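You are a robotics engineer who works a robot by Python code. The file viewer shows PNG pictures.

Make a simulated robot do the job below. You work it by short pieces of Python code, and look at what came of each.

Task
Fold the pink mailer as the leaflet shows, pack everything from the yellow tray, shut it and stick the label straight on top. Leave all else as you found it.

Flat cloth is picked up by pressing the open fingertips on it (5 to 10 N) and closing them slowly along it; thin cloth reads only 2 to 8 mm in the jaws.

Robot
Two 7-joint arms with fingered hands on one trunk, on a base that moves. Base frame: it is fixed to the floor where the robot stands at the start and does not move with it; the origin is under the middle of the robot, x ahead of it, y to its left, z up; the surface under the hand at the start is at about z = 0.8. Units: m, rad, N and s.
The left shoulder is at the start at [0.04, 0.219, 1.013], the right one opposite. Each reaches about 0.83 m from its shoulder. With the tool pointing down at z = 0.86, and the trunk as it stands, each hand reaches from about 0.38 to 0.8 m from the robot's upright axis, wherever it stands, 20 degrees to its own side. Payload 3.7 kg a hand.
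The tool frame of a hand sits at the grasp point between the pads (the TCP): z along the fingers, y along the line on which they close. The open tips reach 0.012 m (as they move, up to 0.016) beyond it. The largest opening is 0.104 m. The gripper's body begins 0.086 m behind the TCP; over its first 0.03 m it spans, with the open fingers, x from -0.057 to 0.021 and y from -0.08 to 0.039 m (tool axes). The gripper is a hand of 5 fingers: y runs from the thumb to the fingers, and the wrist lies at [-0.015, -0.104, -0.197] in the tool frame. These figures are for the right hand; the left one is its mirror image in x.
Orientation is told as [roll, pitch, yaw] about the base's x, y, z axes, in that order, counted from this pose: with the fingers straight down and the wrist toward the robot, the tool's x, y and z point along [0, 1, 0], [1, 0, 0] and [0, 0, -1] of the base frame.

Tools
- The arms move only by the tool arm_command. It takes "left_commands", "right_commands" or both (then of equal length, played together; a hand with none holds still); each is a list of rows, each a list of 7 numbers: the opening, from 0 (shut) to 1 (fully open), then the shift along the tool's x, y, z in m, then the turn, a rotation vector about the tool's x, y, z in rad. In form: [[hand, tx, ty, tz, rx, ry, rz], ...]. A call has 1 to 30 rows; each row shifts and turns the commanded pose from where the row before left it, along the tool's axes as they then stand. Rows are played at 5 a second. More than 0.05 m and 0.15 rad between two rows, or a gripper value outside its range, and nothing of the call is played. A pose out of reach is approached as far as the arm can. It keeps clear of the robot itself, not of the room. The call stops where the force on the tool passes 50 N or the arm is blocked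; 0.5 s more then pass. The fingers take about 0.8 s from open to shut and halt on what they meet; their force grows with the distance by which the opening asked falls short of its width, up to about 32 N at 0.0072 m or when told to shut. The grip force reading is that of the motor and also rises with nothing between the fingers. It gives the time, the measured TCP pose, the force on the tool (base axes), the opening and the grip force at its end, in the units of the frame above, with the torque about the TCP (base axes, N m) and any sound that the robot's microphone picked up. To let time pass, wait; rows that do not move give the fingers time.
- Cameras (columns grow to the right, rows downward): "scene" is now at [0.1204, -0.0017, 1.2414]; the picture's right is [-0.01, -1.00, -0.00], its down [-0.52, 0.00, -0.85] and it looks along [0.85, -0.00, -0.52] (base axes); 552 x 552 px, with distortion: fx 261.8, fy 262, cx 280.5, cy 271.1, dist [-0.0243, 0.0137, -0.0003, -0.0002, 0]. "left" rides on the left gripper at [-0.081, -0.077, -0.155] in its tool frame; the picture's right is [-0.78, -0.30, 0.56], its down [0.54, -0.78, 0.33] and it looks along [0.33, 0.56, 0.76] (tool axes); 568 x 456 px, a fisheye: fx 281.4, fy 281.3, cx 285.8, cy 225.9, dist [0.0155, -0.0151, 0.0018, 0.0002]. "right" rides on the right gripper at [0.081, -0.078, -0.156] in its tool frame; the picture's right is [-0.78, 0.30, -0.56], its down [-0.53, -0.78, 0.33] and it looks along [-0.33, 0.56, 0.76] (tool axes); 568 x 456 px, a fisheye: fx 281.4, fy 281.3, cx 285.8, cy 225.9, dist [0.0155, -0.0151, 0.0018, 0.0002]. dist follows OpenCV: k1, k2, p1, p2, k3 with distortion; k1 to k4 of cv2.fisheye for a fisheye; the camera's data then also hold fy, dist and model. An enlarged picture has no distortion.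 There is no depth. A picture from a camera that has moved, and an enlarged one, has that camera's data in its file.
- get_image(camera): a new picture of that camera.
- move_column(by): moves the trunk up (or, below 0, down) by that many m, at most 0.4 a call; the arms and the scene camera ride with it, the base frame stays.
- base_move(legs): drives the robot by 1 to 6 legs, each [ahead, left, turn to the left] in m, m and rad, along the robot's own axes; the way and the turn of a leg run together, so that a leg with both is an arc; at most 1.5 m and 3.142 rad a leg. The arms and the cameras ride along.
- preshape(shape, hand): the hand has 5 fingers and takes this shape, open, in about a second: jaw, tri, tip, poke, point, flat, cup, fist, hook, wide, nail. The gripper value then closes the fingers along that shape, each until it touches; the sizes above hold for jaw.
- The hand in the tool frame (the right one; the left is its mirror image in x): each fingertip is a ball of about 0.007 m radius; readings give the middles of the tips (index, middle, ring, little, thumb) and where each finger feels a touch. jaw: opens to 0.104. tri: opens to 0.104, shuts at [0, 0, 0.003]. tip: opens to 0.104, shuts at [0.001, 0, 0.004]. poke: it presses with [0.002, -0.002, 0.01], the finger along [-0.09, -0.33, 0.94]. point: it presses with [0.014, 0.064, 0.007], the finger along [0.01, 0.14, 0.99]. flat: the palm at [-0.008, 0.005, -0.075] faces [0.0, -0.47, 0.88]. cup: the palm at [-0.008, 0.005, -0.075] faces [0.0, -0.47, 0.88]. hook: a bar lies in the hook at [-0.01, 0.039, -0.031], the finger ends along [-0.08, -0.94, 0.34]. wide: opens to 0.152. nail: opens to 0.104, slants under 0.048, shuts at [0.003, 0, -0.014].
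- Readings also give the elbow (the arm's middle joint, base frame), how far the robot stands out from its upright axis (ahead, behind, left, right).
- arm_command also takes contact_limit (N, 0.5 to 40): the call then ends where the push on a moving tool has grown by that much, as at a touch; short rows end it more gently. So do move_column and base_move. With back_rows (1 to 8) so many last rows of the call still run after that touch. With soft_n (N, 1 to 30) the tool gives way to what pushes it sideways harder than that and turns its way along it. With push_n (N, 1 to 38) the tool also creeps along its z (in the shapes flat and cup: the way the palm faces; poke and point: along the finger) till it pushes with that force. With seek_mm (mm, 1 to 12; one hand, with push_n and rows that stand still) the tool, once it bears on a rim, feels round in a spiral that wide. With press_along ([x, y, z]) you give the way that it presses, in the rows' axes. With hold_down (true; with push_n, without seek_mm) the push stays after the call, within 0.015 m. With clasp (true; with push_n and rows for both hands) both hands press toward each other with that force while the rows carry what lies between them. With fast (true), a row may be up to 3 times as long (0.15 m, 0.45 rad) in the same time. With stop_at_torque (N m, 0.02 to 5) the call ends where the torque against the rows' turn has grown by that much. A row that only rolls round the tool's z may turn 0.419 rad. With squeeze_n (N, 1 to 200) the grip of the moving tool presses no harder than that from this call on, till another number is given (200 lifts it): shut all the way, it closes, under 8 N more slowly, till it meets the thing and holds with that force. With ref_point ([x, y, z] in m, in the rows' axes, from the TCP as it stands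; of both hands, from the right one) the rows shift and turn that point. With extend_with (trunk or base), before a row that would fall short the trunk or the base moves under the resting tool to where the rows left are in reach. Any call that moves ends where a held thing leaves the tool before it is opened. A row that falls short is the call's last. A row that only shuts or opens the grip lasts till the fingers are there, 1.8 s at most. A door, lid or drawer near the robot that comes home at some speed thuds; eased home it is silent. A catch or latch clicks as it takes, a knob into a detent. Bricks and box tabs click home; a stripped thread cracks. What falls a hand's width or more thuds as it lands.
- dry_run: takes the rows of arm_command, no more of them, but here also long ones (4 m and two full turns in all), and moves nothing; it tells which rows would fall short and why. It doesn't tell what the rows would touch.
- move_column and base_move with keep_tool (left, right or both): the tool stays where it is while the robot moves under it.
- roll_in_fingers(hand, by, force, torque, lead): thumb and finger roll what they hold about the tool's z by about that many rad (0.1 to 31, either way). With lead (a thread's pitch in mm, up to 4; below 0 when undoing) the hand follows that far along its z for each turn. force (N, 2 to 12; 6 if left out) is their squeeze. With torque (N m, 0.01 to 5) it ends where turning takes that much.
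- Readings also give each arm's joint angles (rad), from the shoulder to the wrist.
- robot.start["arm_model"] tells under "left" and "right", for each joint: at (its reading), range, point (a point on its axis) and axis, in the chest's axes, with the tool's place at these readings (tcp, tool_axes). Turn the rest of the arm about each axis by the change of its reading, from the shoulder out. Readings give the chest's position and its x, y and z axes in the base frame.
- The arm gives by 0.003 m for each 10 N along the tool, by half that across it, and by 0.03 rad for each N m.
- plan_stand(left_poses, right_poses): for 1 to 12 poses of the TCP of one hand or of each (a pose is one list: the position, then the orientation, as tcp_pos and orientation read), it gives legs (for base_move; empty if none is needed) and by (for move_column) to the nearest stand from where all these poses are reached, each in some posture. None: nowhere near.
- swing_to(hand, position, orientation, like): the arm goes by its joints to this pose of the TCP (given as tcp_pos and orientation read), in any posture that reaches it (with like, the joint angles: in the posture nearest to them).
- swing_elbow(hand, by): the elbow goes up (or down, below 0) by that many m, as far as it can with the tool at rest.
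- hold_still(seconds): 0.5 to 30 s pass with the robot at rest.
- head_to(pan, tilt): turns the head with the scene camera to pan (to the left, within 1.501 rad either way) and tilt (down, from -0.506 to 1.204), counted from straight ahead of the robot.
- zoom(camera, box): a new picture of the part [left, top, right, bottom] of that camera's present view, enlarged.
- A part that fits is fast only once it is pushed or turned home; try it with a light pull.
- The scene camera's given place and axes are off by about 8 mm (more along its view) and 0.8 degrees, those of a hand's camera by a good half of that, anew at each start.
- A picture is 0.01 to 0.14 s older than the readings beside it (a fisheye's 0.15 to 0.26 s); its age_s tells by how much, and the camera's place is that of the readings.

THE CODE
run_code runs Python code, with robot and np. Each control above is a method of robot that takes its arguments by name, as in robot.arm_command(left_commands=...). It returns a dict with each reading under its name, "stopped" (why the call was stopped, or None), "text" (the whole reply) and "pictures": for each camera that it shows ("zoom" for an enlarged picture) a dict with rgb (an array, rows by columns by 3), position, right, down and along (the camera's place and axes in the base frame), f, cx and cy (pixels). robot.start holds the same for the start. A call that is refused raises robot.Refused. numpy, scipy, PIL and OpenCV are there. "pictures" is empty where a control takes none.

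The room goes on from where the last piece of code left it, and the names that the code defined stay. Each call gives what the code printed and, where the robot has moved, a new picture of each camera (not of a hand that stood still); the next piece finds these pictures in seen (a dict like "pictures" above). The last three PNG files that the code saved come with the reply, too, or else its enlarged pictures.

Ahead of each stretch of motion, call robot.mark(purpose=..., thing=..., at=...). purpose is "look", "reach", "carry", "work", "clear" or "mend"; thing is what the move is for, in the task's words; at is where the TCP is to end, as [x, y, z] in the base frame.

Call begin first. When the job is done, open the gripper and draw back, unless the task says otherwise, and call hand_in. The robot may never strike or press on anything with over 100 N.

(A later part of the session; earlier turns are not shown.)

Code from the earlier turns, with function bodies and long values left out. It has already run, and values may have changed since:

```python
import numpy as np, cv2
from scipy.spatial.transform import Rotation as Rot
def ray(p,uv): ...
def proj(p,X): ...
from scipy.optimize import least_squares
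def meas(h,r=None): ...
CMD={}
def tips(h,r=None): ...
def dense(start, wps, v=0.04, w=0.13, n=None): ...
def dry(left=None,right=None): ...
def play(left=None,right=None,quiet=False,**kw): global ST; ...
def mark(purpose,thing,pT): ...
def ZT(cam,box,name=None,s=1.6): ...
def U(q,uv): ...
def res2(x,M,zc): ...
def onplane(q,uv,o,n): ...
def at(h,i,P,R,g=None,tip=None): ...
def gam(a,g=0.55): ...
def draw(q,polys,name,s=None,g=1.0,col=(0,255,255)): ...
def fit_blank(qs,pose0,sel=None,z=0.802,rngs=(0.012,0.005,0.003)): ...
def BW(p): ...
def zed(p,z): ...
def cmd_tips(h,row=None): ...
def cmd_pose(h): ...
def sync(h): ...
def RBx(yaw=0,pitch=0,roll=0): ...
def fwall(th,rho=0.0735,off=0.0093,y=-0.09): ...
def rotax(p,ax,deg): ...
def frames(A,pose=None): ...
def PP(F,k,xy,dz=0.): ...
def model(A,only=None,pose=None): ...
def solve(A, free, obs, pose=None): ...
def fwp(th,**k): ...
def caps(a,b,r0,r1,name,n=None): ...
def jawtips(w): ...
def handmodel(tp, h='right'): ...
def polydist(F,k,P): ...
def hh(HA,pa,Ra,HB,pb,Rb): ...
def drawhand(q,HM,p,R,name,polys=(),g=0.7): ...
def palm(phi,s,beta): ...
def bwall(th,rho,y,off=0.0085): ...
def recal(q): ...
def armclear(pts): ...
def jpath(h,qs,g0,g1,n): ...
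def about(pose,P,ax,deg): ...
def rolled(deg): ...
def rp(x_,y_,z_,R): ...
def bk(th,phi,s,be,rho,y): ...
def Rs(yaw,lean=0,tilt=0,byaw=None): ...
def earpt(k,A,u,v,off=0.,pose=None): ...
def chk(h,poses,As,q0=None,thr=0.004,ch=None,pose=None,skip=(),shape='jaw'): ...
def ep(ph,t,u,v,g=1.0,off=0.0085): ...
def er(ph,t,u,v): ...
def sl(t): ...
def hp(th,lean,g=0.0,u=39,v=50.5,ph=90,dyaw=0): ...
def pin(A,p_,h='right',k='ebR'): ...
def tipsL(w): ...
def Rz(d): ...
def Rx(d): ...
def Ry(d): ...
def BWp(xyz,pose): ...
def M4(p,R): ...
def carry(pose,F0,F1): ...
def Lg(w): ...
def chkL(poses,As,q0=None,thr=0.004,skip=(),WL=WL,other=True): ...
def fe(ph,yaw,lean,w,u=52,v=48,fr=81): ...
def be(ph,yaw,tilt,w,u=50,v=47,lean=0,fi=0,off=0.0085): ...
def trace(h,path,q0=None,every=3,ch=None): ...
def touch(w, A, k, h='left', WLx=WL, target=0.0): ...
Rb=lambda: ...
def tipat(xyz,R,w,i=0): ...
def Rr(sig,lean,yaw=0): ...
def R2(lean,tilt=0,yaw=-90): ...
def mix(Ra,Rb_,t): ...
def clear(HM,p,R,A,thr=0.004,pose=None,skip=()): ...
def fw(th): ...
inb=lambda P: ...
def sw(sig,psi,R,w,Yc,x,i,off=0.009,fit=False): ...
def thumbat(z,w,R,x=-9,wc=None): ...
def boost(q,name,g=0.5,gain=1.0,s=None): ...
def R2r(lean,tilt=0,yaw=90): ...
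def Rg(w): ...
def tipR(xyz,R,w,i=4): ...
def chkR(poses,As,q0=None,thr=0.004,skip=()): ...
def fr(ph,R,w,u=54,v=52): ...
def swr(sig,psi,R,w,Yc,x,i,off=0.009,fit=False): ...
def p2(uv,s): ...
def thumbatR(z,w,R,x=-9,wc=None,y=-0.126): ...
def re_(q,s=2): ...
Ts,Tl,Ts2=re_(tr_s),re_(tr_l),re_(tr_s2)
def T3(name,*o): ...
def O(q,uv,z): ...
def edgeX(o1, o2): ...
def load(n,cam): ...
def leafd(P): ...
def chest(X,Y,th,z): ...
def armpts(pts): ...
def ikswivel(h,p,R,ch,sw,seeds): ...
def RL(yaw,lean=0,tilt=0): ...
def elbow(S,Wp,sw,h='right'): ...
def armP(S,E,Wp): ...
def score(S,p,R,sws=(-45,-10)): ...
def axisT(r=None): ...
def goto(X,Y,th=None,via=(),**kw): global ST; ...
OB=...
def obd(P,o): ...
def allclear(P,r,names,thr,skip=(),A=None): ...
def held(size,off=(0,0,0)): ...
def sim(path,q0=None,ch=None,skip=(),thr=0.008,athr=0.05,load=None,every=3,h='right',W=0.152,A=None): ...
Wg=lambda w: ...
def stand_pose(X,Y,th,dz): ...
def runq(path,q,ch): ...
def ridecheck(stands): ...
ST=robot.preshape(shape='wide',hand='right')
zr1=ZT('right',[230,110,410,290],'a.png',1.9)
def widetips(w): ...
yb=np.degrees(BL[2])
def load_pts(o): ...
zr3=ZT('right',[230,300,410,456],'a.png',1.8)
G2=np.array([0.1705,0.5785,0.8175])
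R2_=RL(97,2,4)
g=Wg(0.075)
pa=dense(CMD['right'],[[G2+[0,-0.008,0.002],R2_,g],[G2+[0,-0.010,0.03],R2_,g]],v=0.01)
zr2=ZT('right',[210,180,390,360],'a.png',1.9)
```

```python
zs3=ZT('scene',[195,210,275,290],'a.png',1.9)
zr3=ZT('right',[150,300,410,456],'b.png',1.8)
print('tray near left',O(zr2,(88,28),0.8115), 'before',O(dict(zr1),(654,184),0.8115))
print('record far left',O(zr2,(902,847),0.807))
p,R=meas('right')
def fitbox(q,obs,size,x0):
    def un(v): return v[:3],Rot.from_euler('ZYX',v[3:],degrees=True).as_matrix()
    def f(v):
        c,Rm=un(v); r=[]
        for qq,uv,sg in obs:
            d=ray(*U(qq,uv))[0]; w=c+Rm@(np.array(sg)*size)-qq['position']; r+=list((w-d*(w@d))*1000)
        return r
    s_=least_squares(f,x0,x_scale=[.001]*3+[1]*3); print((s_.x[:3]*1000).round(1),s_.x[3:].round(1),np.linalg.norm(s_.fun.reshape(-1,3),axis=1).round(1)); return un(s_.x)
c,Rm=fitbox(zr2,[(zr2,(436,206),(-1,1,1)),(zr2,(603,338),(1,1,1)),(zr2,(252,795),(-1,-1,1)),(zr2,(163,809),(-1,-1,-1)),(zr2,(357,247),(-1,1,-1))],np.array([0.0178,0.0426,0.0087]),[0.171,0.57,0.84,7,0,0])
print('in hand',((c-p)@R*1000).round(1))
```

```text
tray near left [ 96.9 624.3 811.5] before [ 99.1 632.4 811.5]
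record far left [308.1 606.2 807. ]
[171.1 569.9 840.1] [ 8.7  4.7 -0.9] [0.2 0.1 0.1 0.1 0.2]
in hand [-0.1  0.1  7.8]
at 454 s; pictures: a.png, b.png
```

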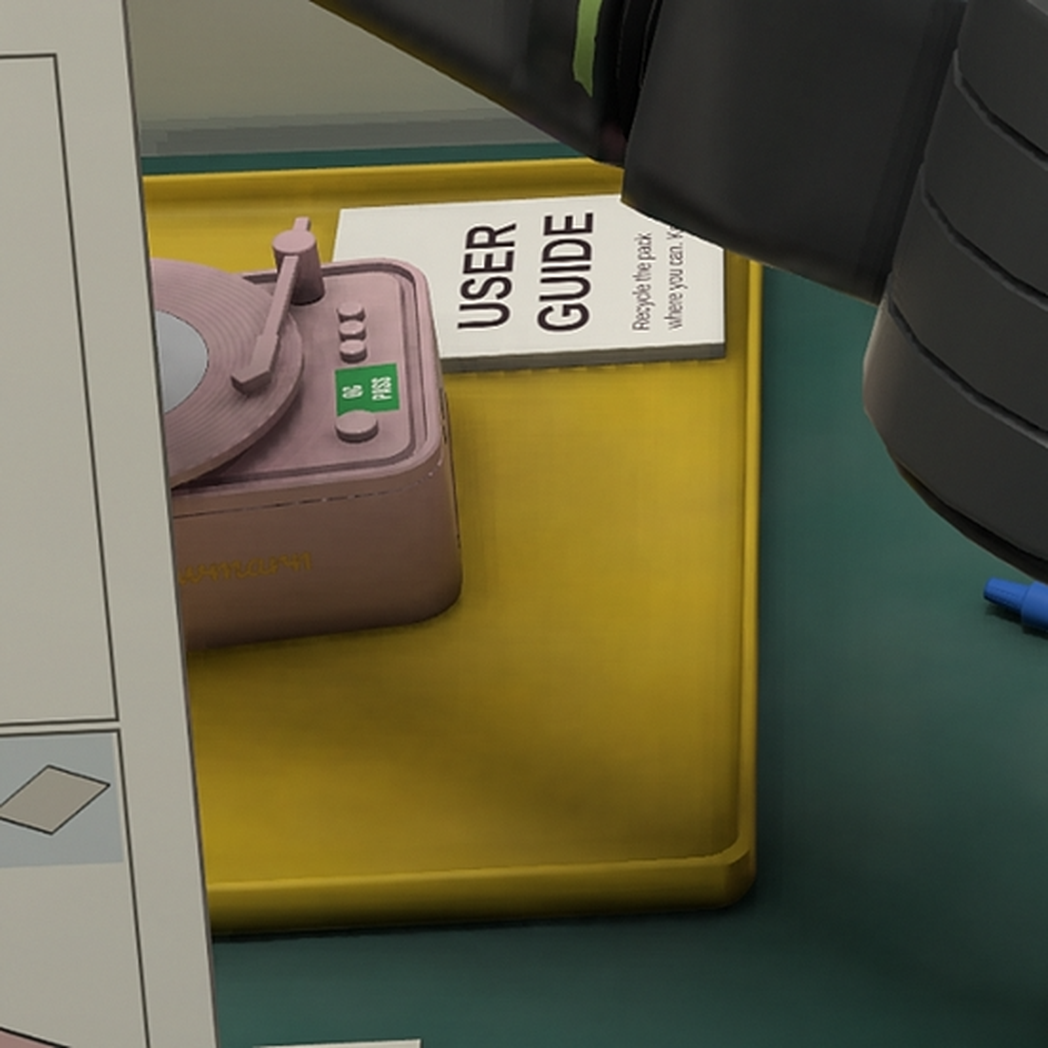

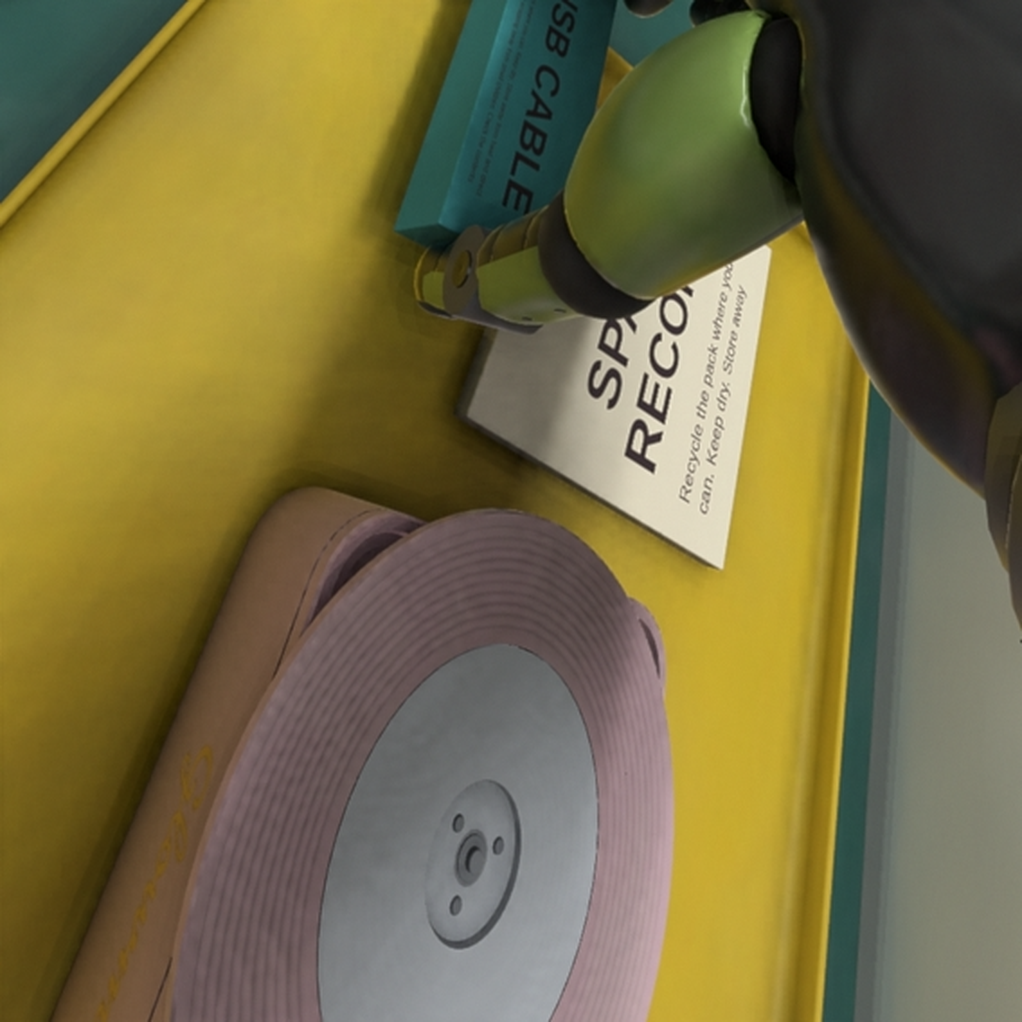

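```python
for k in ('speaker','platter','tonearm','rimR','rimL','rimN','rimF'):
    o=OB[k]; OB[k]=(tuple(np.array(o[0])+[-0.001,-0.008,0.001 if k[:3]=='rim' else 0]),o[1],o[2] if k[:3]!='rim' else (o[2][0],o[2][1],0.006))
OB.pop('usb',None)
LD=(held(np.array([0.0178,0.0426,0.0087]))@Rm.T+c-p)@R
OB['stick']=(tuple(BW((0,0.073,0.809))),yb,(0.028,0.020,0.007))
Rp=RL(yb+90-1.7,1,4.5); P2=BW((-0.0425,-0.014,0.8200))
W2=[[np.array([0.165,0.560,0.878]),R2_,g,0.025],[np.array([0.155,0.47,0.897]),RL(95,0,4),g],[np.array([0.13,0.37,0.912]),RL(92,-1,4),g],[np.array([0.068,0.21,0.935]),RL(90,0,4),g],[P2+[0.002,0.04,0.112],Rp,g],[P2+[0,0,0.075],Rp,g,0.03],[P2+[0,0,0.008],Rp,g,0.025]]
pa=dense(CMD['right'],W2); print(len(pa))
q=sim(pa+[[P2,Rp,Wg(0.096)]],every=5,thr=0.012,athr=0.04,load=LD,skip=('base','table')); print(dry(right=pa))
```

```text
22
0 [166 563 873] [ 1.43  0.8  -1.1   0.91  1.72 -1.23 -0.77] e0 [  11  221 1004]   
5 [135 388 909] [ 1.32  1.37 -1.04  1.49  1.91 -1.26 -0.61] e0 [ -10   43 1019]   
10 [ 68 211 935] [ 1.37  1.98 -1.14  1.83  2.21 -1.27 -0.8 ] e0 [-131  -98 1059]   
15 [ 37  12 933] [ 1.51  2.31 -1.27  1.58  2.33 -1.64 -1.3 ] e0 [-229 -140 1049]   
18 [ 32 -67 899] [ 1.56  2.34 -1.38  1.35  2.28 -1.77 -1.55] e0 [-238 -143 1036]   {'front': 'load 11'}
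19 [ 32 -68 877] [ 1.59  2.35 -1.45  1.36  2.26 -1.73 -1.58] e0 [-240 -143 1028]   {'front': 'load 11'}
20 [ 32 -68 854] [ 1.63  2.35 -1.52  1.37  2.24 -1.7  -1.61] e0 [-242 -143 1019]   {'front': 'load 12'}
21 [ 32 -68 828] [ 1.67  2.36 -1.59  1.37  2.22 -1.66 -1.65] e0 [-243 -143 1009] {'front': 'index1 10'}  
22 [ 32 -68 820] [ 1.68  2.36 -1.62  1.37  2.21 -1.65 -1.66] e0 [-243 -143 1006] {'front': 'index1 9', 'stick': 'middle3 5'}  
every row is in reach
right fingertips at the last pose, as now bent (base frame): [[0.658, -0.133, 0.827], [0.674, -0.137, 0.828], [0.689, -0.145, 0.832], [0.703, -0.151, 0.846], [0.637, -0.224, 0.821]]
at 454 s; pictures: scene
```

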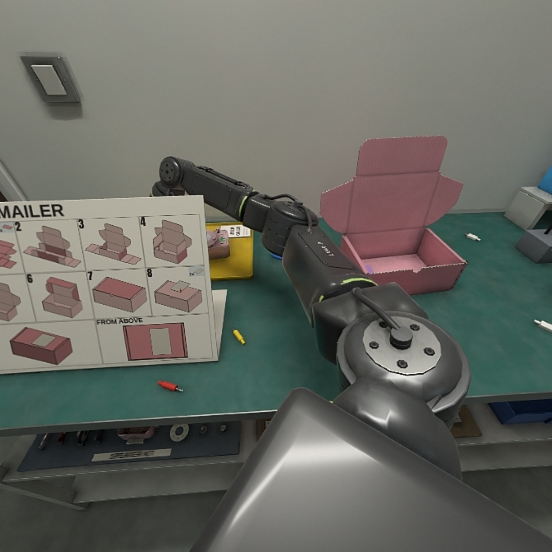

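```python
mark('carry','USB cable box',P2)
play(right=pa)
zr2=ZT('right',[130,100,410,380],'a.png',1.8)
ZT('scene',[300,150,480,330],'b.png',1.8)
```

```text
t 459.7 stopped None
right pos [ 33.8 -68.1 829.2] ypr [92.1 -4.4 -1. ] F [-0.7  0.5 -0.4] Tq [-0.   -0.02  0.  ] w 0.0828 ff 13.9 elb [-242. -143. 1009.] q [1.663, 2.356, -1.59, 1.375, 2.217, -1.651, -1.642]
  | right_touch: [[0.005, 0.0433, 0.0007], [-0.0107, 0.0433, 0.0023], -, -, [0.0, -0.0419, 0.0035]]
  | right joints allow a turn about the tool's z of: [0.524, -1.571]
at 460 s; pictures: scene, right, a.png, b.png
```

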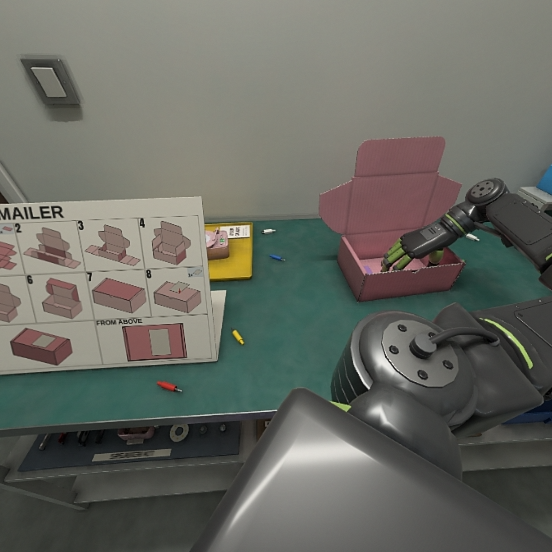

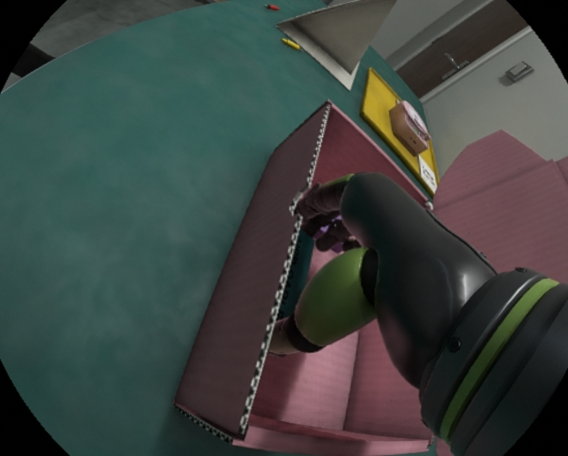

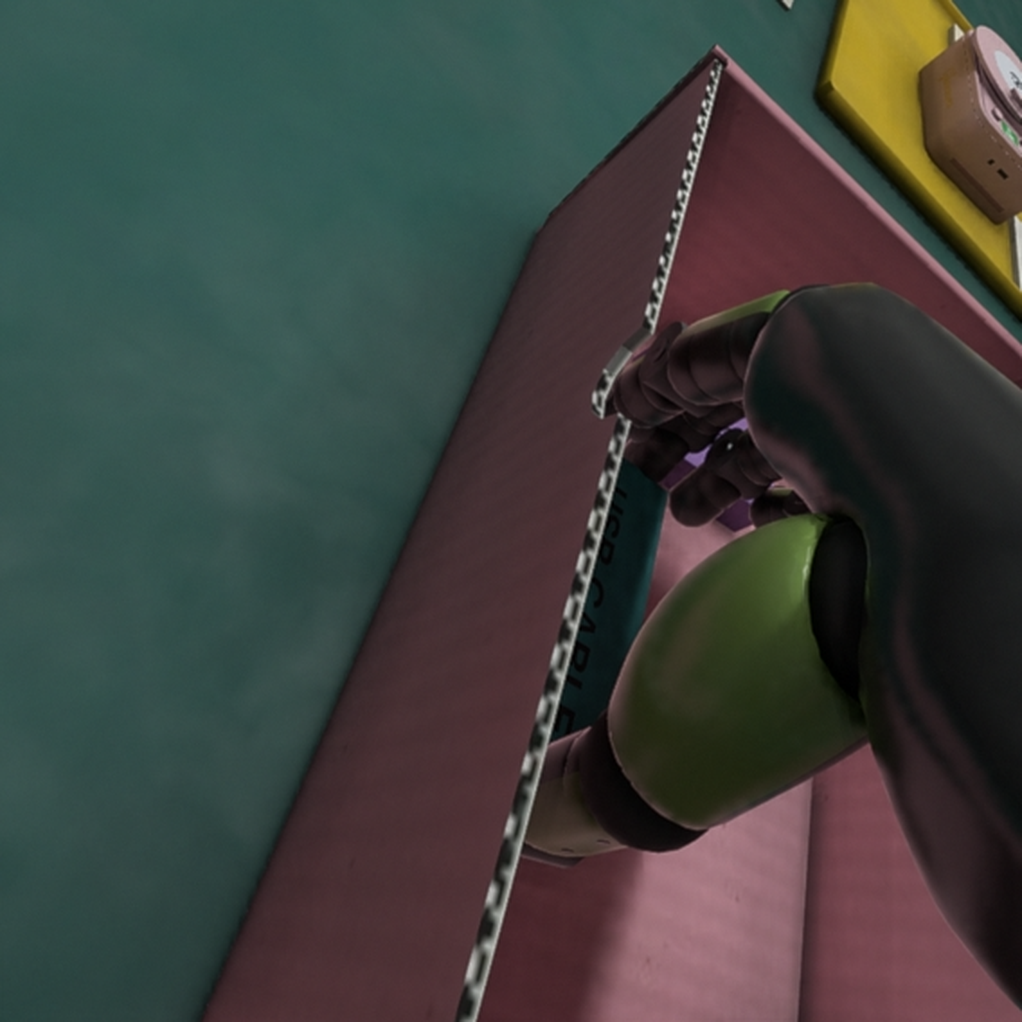

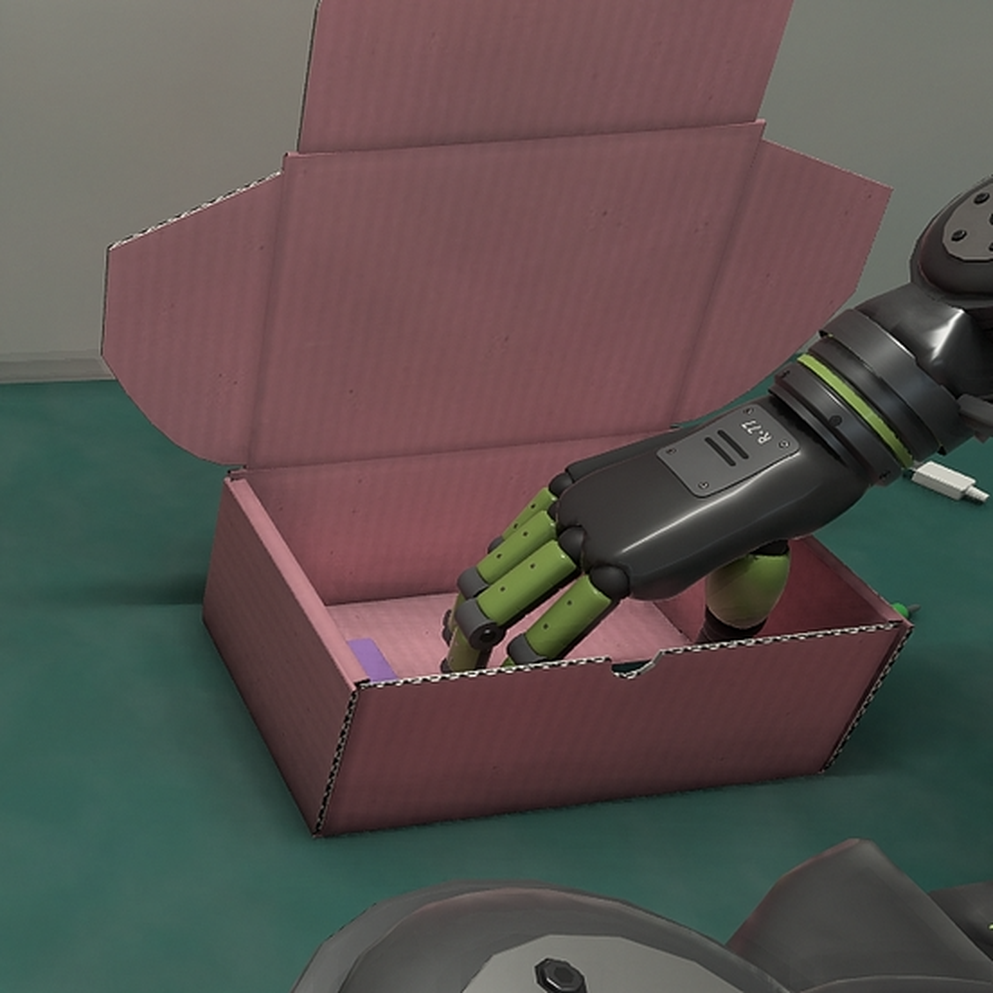

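```python
print('knob',O(zs3,(356,425),0.8432),'post',O(zs3,(294,240),0.8539),'plat',O(zr3,(472,858),0.8452))
print('platter rim',[O(zr3,u,0.8462).tolist() for u in ((490,508),(330,620),(190,880),(672,800),(620,600))])
print('body bottom zr3',[O(zr3,u,0.8025).tolist() for u in ((140,790),(230,580),(262,510),(310,488),(370,503))])
print('body bottom zs3',[O(zs3,u,0.8025).tolist() for u in ((190,650),(400,625),(450,608),(462,580))])
print('body top zs3',[O(zs3,u,0.841).tolist() for u in ((180,497),(400,480),(443,440),(430,280),(400,259),(320,263))])
print('guide',[O(zs3,u,0.8072).tolist() for u in ((724,342),(445,358),(341,210),(620,194))],O(zs3,(724,358),0.8025))
print('rim inner foot',[O(zs3,u,0.8025).tolist() for u in ((745,350),(742,700),(500,188))],'rim top',[O(zs3,u,0.8115).tolist() for u in ((755,330),(750,700),(500,163))])
```

```text
knob [200.  387.  843.2] post [257.2 403.3 853.9] plat [218.9 443.1 845.2]
platter rim [[199.1, 486.9, 846.2], [176.0, 462.0, 846.2], [171.6, 431.5, 846.2], [262.0, 460.2, 846.2], [237.2, 484.4, 846.2]]
body bottom zr3 [[177.3, 428.8, 802.5], [174.6, 459.1, 802.5], [174.0, 471.3, 802.5], [181.9, 478.5, 802.5], [197.3, 481.3, 802.5]]
body bottom zs3 [[179.4, 426.1, 802.5], [183.9, 382.5, 802.5], [188.9, 372.2, 802.5], [198.6, 370.2, 802.5]]
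body top zs3 [[180.6, 421.3, 841.0], [182.4, 376.9, 841.0], [196.0, 369.0, 841.0], [258.8, 375.7, 841.0], [268.3, 382.9, 841.0], [268.3, 400.7, 841.0]]
guide [[279.6, 313.2, 807.2], [279.0, 378.0, 807.2], [348.1, 407.7, 807.2], [349.2, 339.0, 807.2]] [280.  313.6 802.5]
rim inner foot [[283.0, 308.6, 802.5], [151.7, 310.0, 802.5], [363.0, 369.9, 802.5]] rim top [[277.4, 305.7, 811.5], [140.4, 307.7, 811.5], [359.8, 368.7, 811.5]]
at 460 s; pictures: none, as the robot has not moved
```

```python
OB['speaker']=((0.2215,0.428,0.8215),6.5,(0.043,0.055,0.019)); OB['platter']=((0.218,0.4445,0.844),6.5,(0.040,0.0465,0.003)); OB['tonearm']=((0.243,0.403,0.85),7,(0.03,0.008,0.007))
OB['record']=((0.2595,0.556,0.805),0,(0.05,0.05,0.0027))
OB['usb']=(tuple(BW((-0.0425,-0.014,0.811))),yb,(0.018,0.0427,0.009))
G3=np.array([0.2105,0.4275,0.830]); R3=RL(96.5,3,0)
P2b=P2+[-0.001,0,-0.0005]
down=dense(CMD['right'],[[P2b,Rp,g]],v=0.005); rel=[[P2b,Rp,Wg(0.088)],[P2b,Rp,Wg(0.096)]]
W3=[[P2b+[0,0,0.06],Rp,Wg(0.098),0.03],[P2b+[0.003,0.04,0.11],Rp,Wg(0.10)],[np.array([0.075,0.21,0.935]),RL(92,2),Wg(0.12)],[np.array([0.165,0.355,0.915]),RL(95,3),Wg(0.14)],[G3+[-0.003,-0.004,0.055],R3,Wg(0.142),0.03],[G3+[0,0,0.025],R3,Wg(0.142),0.02]]
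pa=dense(rel[-1],W3); print(len(pa))
q=sim(down+rel+pa+[[G3,R3,Wg(0.14)],[G3,R3,Wg(0.11)]],every=5,thr=0.012,athr=0.04,skip=('base','table','usb'))
t=dry(right=down+rel+pa); print(t)
```

```text
19
0 [ 31 -68 824] [ 1.67  2.36 -1.61  1.38  2.21 -1.64 -1.65] e0 [-243 -146 1008] {'front': 'index1 9'}  
1 [ 31 -68 820] [ 1.68  2.36 -1.62  1.38  2.21 -1.64 -1.66] e0 [-244 -145 1007] {'front': 'index1 8'}  
2 [ 31 -68 820] [ 1.68  2.36 -1.62  1.38  2.21 -1.64 -1.66] e0 [-244 -145 1007] {'front': 'index1 8', 'stick': 'middle3 9'}  
3 [ 31 -68 820] [ 1.68  2.36 -1.62  1.38  2.21 -1.64 -1.66] e0 [-244 -145 1007] {'front': 'index1 8', 'stick': 'middle3 5'}  
5 [ 31 -68 877] [ 1.59  2.35 -1.45  1.37  2.26 -1.73 -1.57] e0 [-242 -146 1029]   
10 [ 49  92 934] [ 1.46  2.21 -1.23  1.75  2.28 -1.47 -1.09] e0 [-198 -133 1056]   
15 [111 280 930] [ 1.35  1.67 -1.06  1.68  2.   -1.33 -0.7 ] e0 [ -59  -38 1043]   
20 [205 420 891] [ 1.43  1.1  -1.1   1.05  1.79 -1.37 -0.87] e0 [  12  123 1017]   
23 [210 428 830] [ 1.3   1.08 -1.11  1.02  1.82 -1.25 -0.95] e0 [ 11 128 996] {'platter': 'ring3 6'}  
24 [210 428 830] [ 1.3   1.08 -1.11  1.02  1.82 -1.25 -0.95] e0 [ 11 128 996] {'speaker': 'thumb3 -1', 'platter': 'index2 -7'}  
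every row is in reach
right fingertips at the last pose, as now bent (base frame): [[0.981, 0.279, 0.849], [0.998, 0.276, 0.851], [1.012, 0.269, 0.856], [1.027, 0.268, 0.871], [0.967, 0.187, 0.851]]
at 460 s; pictures: scene
```

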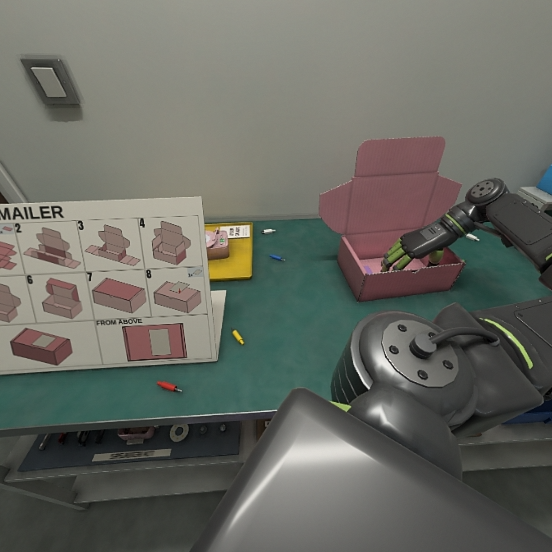

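```python
mark('carry','USB cable box',P2b); play(right=down+rel)
assert not ST['stopped']
mark('reach','speaker',G3); play(right=pa); print(ST['right_fingertips']); print((tips('right')*1000).round(1))
zr2=ZT('right',[180,130,440,390],'a.png',1.8)
zs3=ZT('scene',[195,210,275,290],'b.png',1.8)
```

```text
t 461.6 stopped None
right pos [ 31.9 -68.1 820.5] ypr [92.1 -4.4 -1. ] F [-0.2 -0.2  0.1] Tq [-0.    0.03  0.  ] w 0.0966 ff 0.0 elb [-244. -144. 1008.] q [1.677, 2.363, -1.614, 1.379, 2.21, -1.639, -1.655]
  | left_mean force: [-0.03, -0.03, -0.01]
  | right_mean force: [-0.16, 0.2, 0.01]
  | right joints allow a turn about the tool's z of: [0.698, -1.571]
t 466.5 stopped None
right pos [211.8 425.7 852.4] ypr [96.4  0.  -2.9] F [ 0.2 -0.7  0.8] Tq [ 0.02 -0.02  0.01] w 0.1399 ff 0.1 elb [ 11. 130. 999.] q [1.288, 1.068, -0.977, 1.03, 1.74, -1.339, -0.909]
  | right joints allow a turn about the tool's z of: [3.142, -0.524]
[[0.0062, 0.0784, -0.0091], [-0.0111, 0.0785, -0.0087], [-0.0284, 0.0771, -0.0119], [-0.0448, 0.074, -0.0329], [-0.0003, -0.0776, -0.0087]]
[[196.4 502.8 861.2]
 [213.6 504.9 861.7]
 [230.8 505.4 865.7]
 [246.3 504.  887.5]
 [220.3 348.5 861.1]]
at 467 s; pictures: scene, right, a.png, b.png
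```

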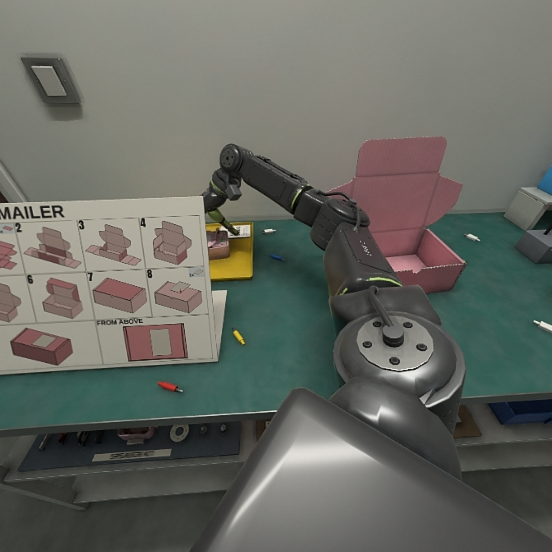

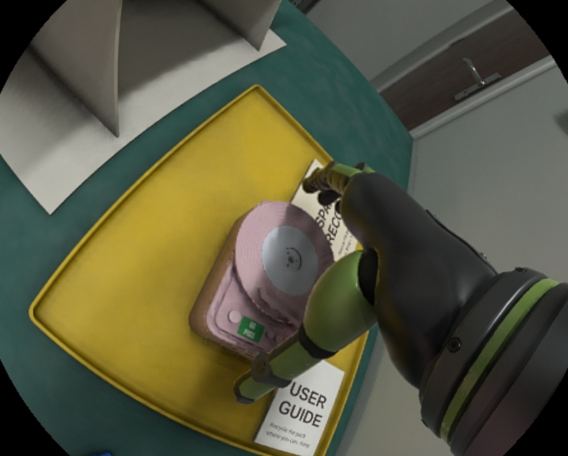

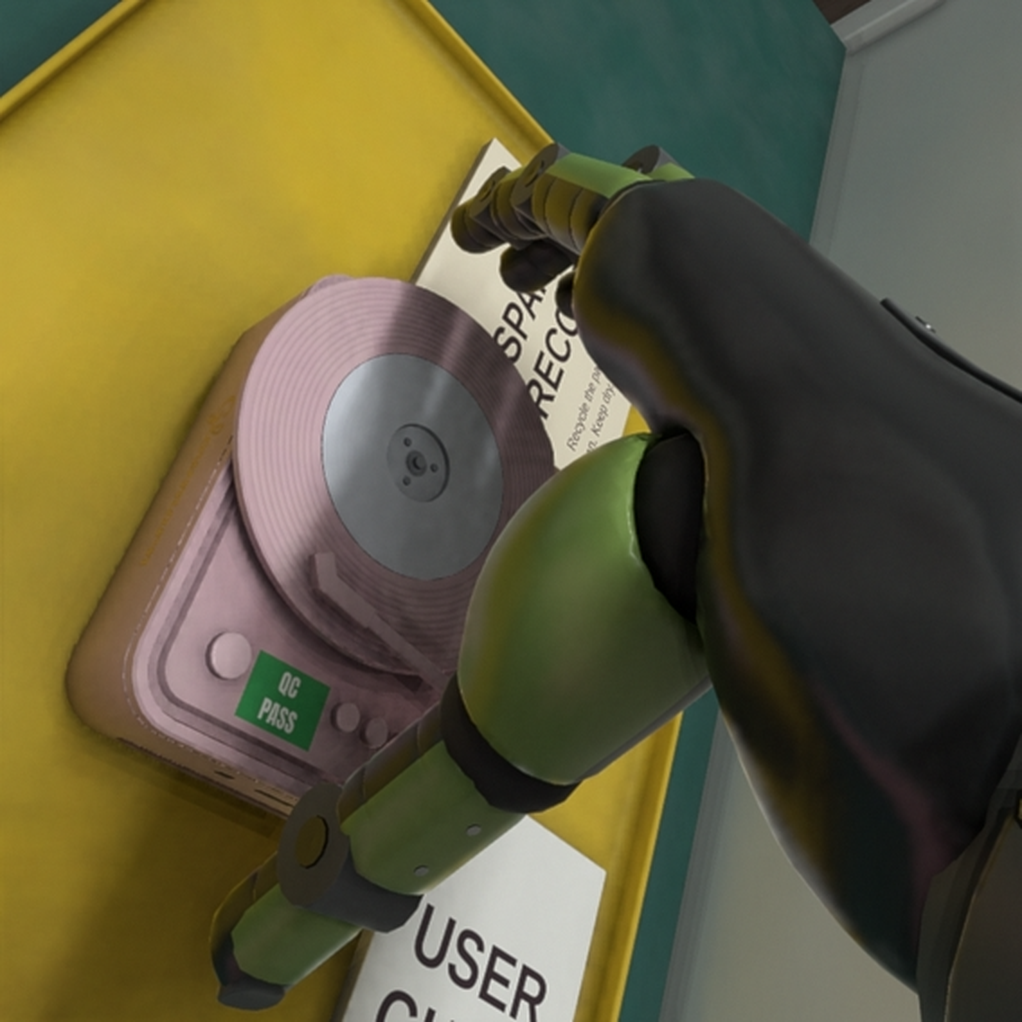

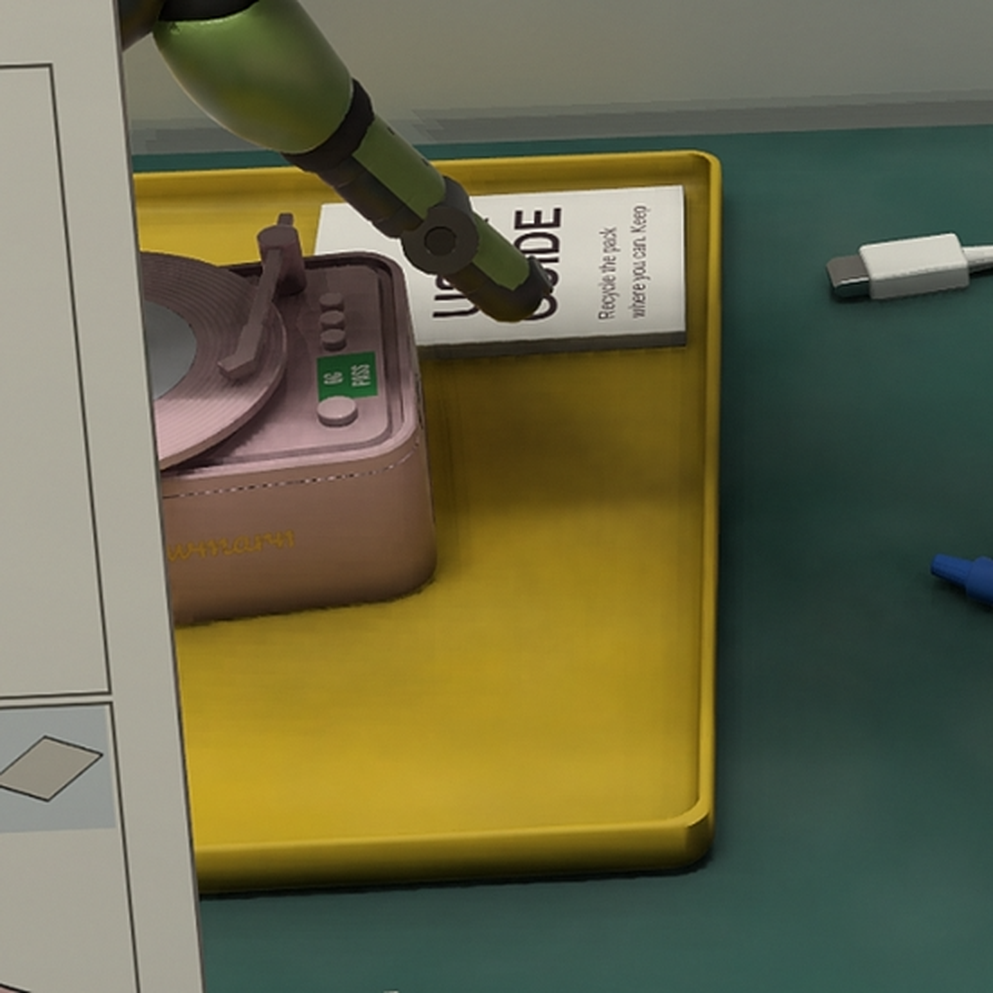

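```python
pc=T3('plat',(zr2,(415,461)),(zr3,(472,858))); kn=T3('knob',(zr2,(230,653)),(zs3,(337,408)))
print('front bottom',[O(zr2,u,0.8025).tolist() for u in ((95,615),(160,470),(215,375))],'right bottom',[O(zr2,u,0.8025).tolist() for u in ((120,742),(280,818))])
zg=ZT('right',[235,335,375,456],'a.png',1.8)
```

```text
plat [214.2 443.8 850.3] [0.5 0.5]
knob [198.2 386.1 844.8] [0.2 0.2]
front bottom [[182.6, 388.4, 802.5], [176.2, 424.6, 802.5], [173.9, 454.9, 802.5]] right bottom [[202.8, 369.5, 802.5], [246.9, 373.8, 802.5]]
at 467 s; pictures: a.png
```

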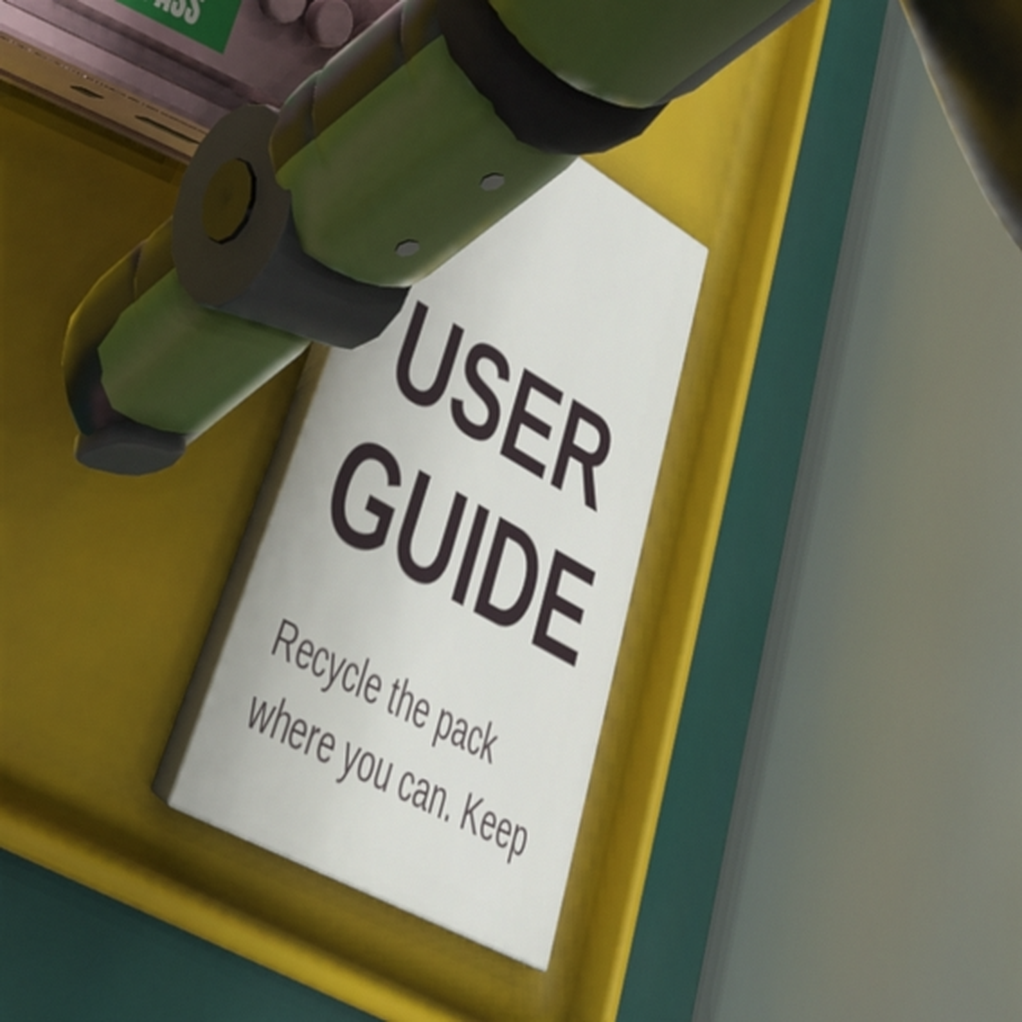

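```python
GD=np.array([T3(n,(zg,a),(zs3,b)) for n,a,b in (('near right',(169,806),(685,330)),('far right',(546,970),(682,186)),('far left',(708,252),(321,205)),('near right bottom',(153,790),(685,345)))])
print('right rim top',O(zg,(0,822),0.8115),O(zg,(400,1000),0.8115),'foot',O(zg,(60,800),0.8025),'far rim top',O(zg,(625,900),0.8115),O(zg,(790,150),0.8115),'foot',O(zg,(590,820),0.8025))
G3=np.array([0.2095,0.4275,0.829]); g=Wg(0.098)
pa=dense(CMD['right'],[[G3+[0,0,0.006],R3,Wg(0.14)],[G3,R3,Wg(0.134)]],v=0.01)
play(right=pa+[[G3,R3,Wg(0.12)],[G3,R3,Wg(0.108)],[G3,R3,g],[G3,R3,g]],squeeze_n=26); print(ST['right_fingertips']); print((tips('right')*1000).round(1))
```

```text
near right [280.4 312.2 807.2] [0.9 0.9]
far right [350.5 312.8 806.9] [1.2 1.2]
far left [356.1 408.9 802.4] [0.5 0.5]
near right bottom [280.5 312.5 802.8] [1. 1.]
right rim top [256.2 304.8 811.5] [322.1 304.1 811.5] foot [268.7 307.2 802.5] far rim top [358.7 322.6 811.5] [360.8 429.8 811.5] foot [358.2 328.4 802.5]
t 469.1 stopped None
right pos [210.2 426.5 829.2] ypr [96.6 -0.2 -3. ] F [-0.6 -0.2  4.1] Tq [0.01 0.04 0.03] w 0.1165 ff 16.9 elb [ 12. 127. 986.] q [1.223, 1.075, -0.969, 1.044, 1.754, -1.288, -0.929]
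  | left_mean force: [0.04, 0.03, -0.06]
  | right_mean force: [-0.16, 0.13, 1.92]
  | right_touch: [[0.0059, 0.0567, -0.0219], [-0.0108, 0.0607, -0.0201], [-0.0264, 0.058, -0.0213], -, [0.0008, -0.0568, -0.0122]]
  | right joints allow a turn about the tool's z of: [3.316, -0.524]
[[0.0072, 0.0656, -0.0021], [-0.0106, 0.0603, 0.0008], [-0.028, 0.0636, -0.0021], [-0.0426, 0.0575, -0.0203], [0.0008, -0.0627, -0.0004]]
[[195.5 490.8 831.1]
 [213.9 487.6 829.1]
 [230.6 492.9 832.9]
 [244.9 488.3 851.9]
 [216.6 364.1 829.4]]
at 469 s; pictures: scene, right
```

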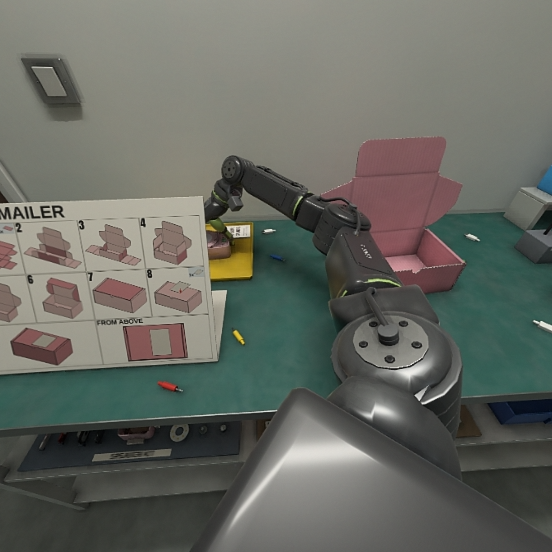

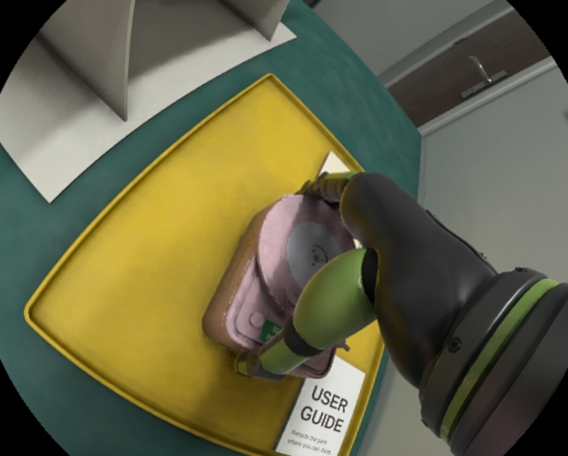

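```python
g=Wg(0.088)
P3=BW((0.015,-0.010,0.829)); mark('carry','speaker',P3)
pa=[[G3,R3,g]]*2+dense([G3,R3,g],[[G3+[0,0,0.022],R3,g]],v=0.006)
play(right=pa+[pa[-1]]*2); print(ST['right_fingertips'])
zr2=ZT('right',[180,150,420,390],'a.png',1.8)
zs3=ZT('scene',[195,200,275,280],'b.png',1.8)
```

```text
t 471.0 stopped None
right pos [209.4 427.2 850. ] ypr [96.5  0.  -2.9] F [-0.2 -0.2 -2.6] Tq [-0.01  0.03  0.01] w 0.1028 ff 26.3 elb [ 11. 131. 992.] q [1.271, 1.072, -0.962, 1.044, 1.733, -1.335, -0.901]
  | left_mean force: [0.1, -0.06, 0.56]
  | right_mean force: [0.12, 0.52, -2.25]
  | right_touch: [[0.0065, 0.058, -0.0167], [-0.0111, 0.0594, -0.0064], [-0.0286, 0.0612, -0.014], -, [0.0016, -0.0546, -0.0113]]
  | right joints allow a turn about the tool's z of: [3.142, -0.524]
[[0.0074, 0.0651, -0.0002], [-0.011, 0.0615, 0.0014], [-0.0276, 0.0649, -0.003], [-0.0426, 0.0575, -0.0203], [0.0008, -0.0593, 0.0004]]
at 471 s; pictures: scene, right, a.png, b.png
```

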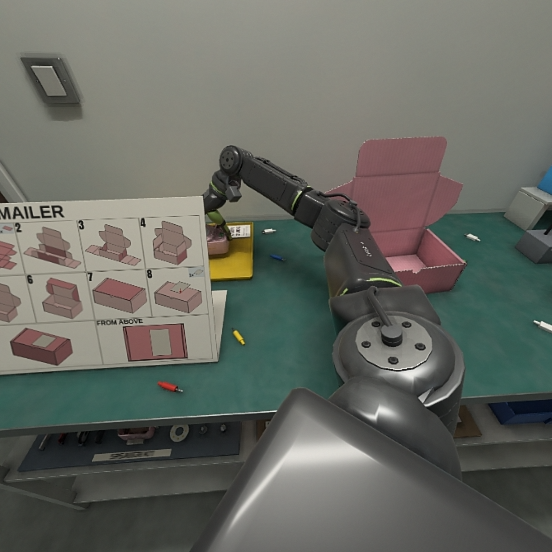

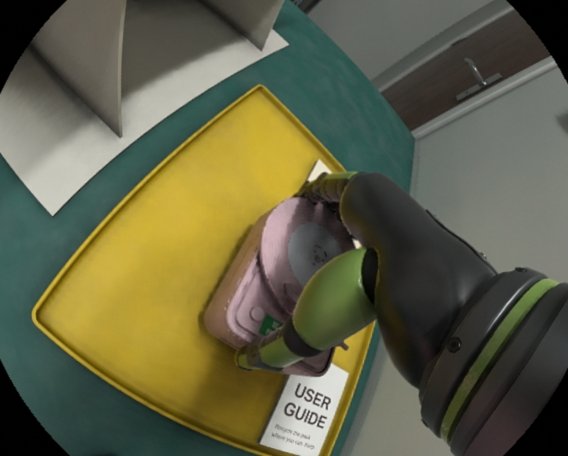

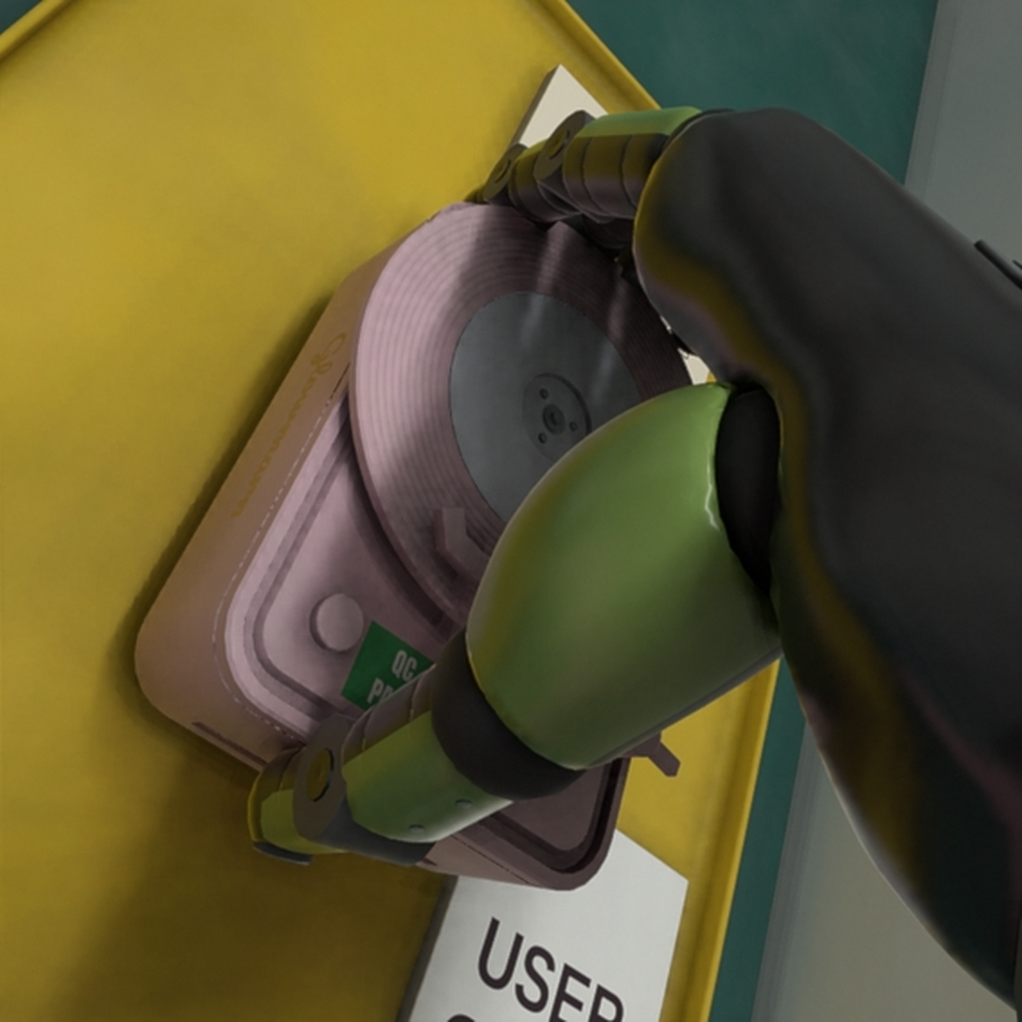

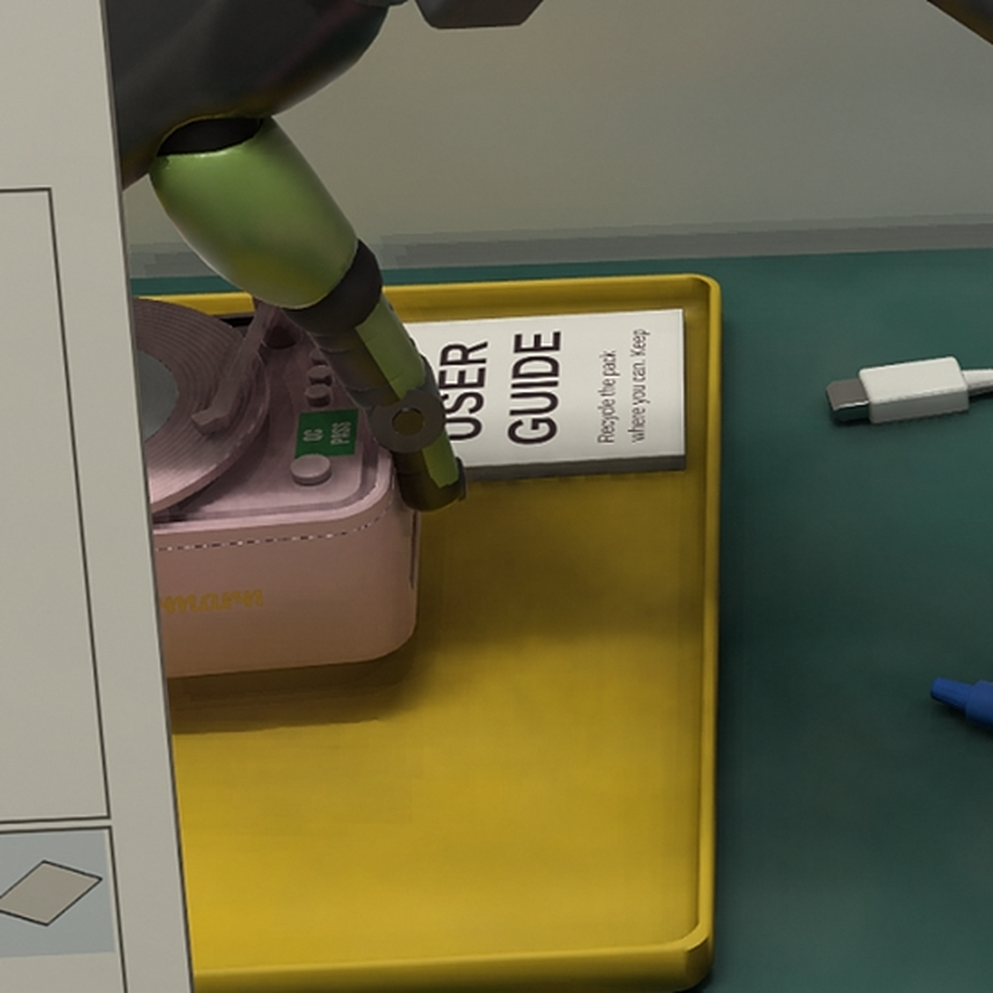

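```python
kn2=T3('knob',(zr2,(337,620)),(zs3,(311,466))); dz=kn2[2]-kn[2]; print('moved',((kn2-kn)*1000).round(1))
for d in (dz,dz-0.003): print('plat',O(zr2,(553,417),pc[2]+d)-pc*1000)
print('front bottom',[O(zr2,u,0.8025+dz).tolist() for u in ((155,600),(240,455),(325,310))],'back top',[O(zr2,u,0.841+dz).tolist() for u in ((628,770),(614,845))],'tail',O(zr2,(675,772),0.853+dz))
print('front bottom s',[O(zs3,u,0.8025+dz).tolist() for u in ((170,678),(370,662))])
p,R=meas('right')
```

```text
knob [198.6 389.1 861.9] [0.2 0.2]
moved [ 0.4  3.  17.1]
plat [ 4.56238512  1.18421985 17.04792509]
plat [ 6.46238512  3.58421985 14.04792509]
front bottom [[183.4, 386.9, 819.6], [182.5, 420.0, 819.6], [181.3, 461.0, 819.6]] back top [[270.9, 400.1, 858.1], [272.4, 386.7, 858.1]] tail [270.6 400.2 870.1]
front bottom s [[182.1, 425.2, 819.6], [183.8, 381.7, 819.6]]
at 471 s; pictures: none, as the robot has not moved
```

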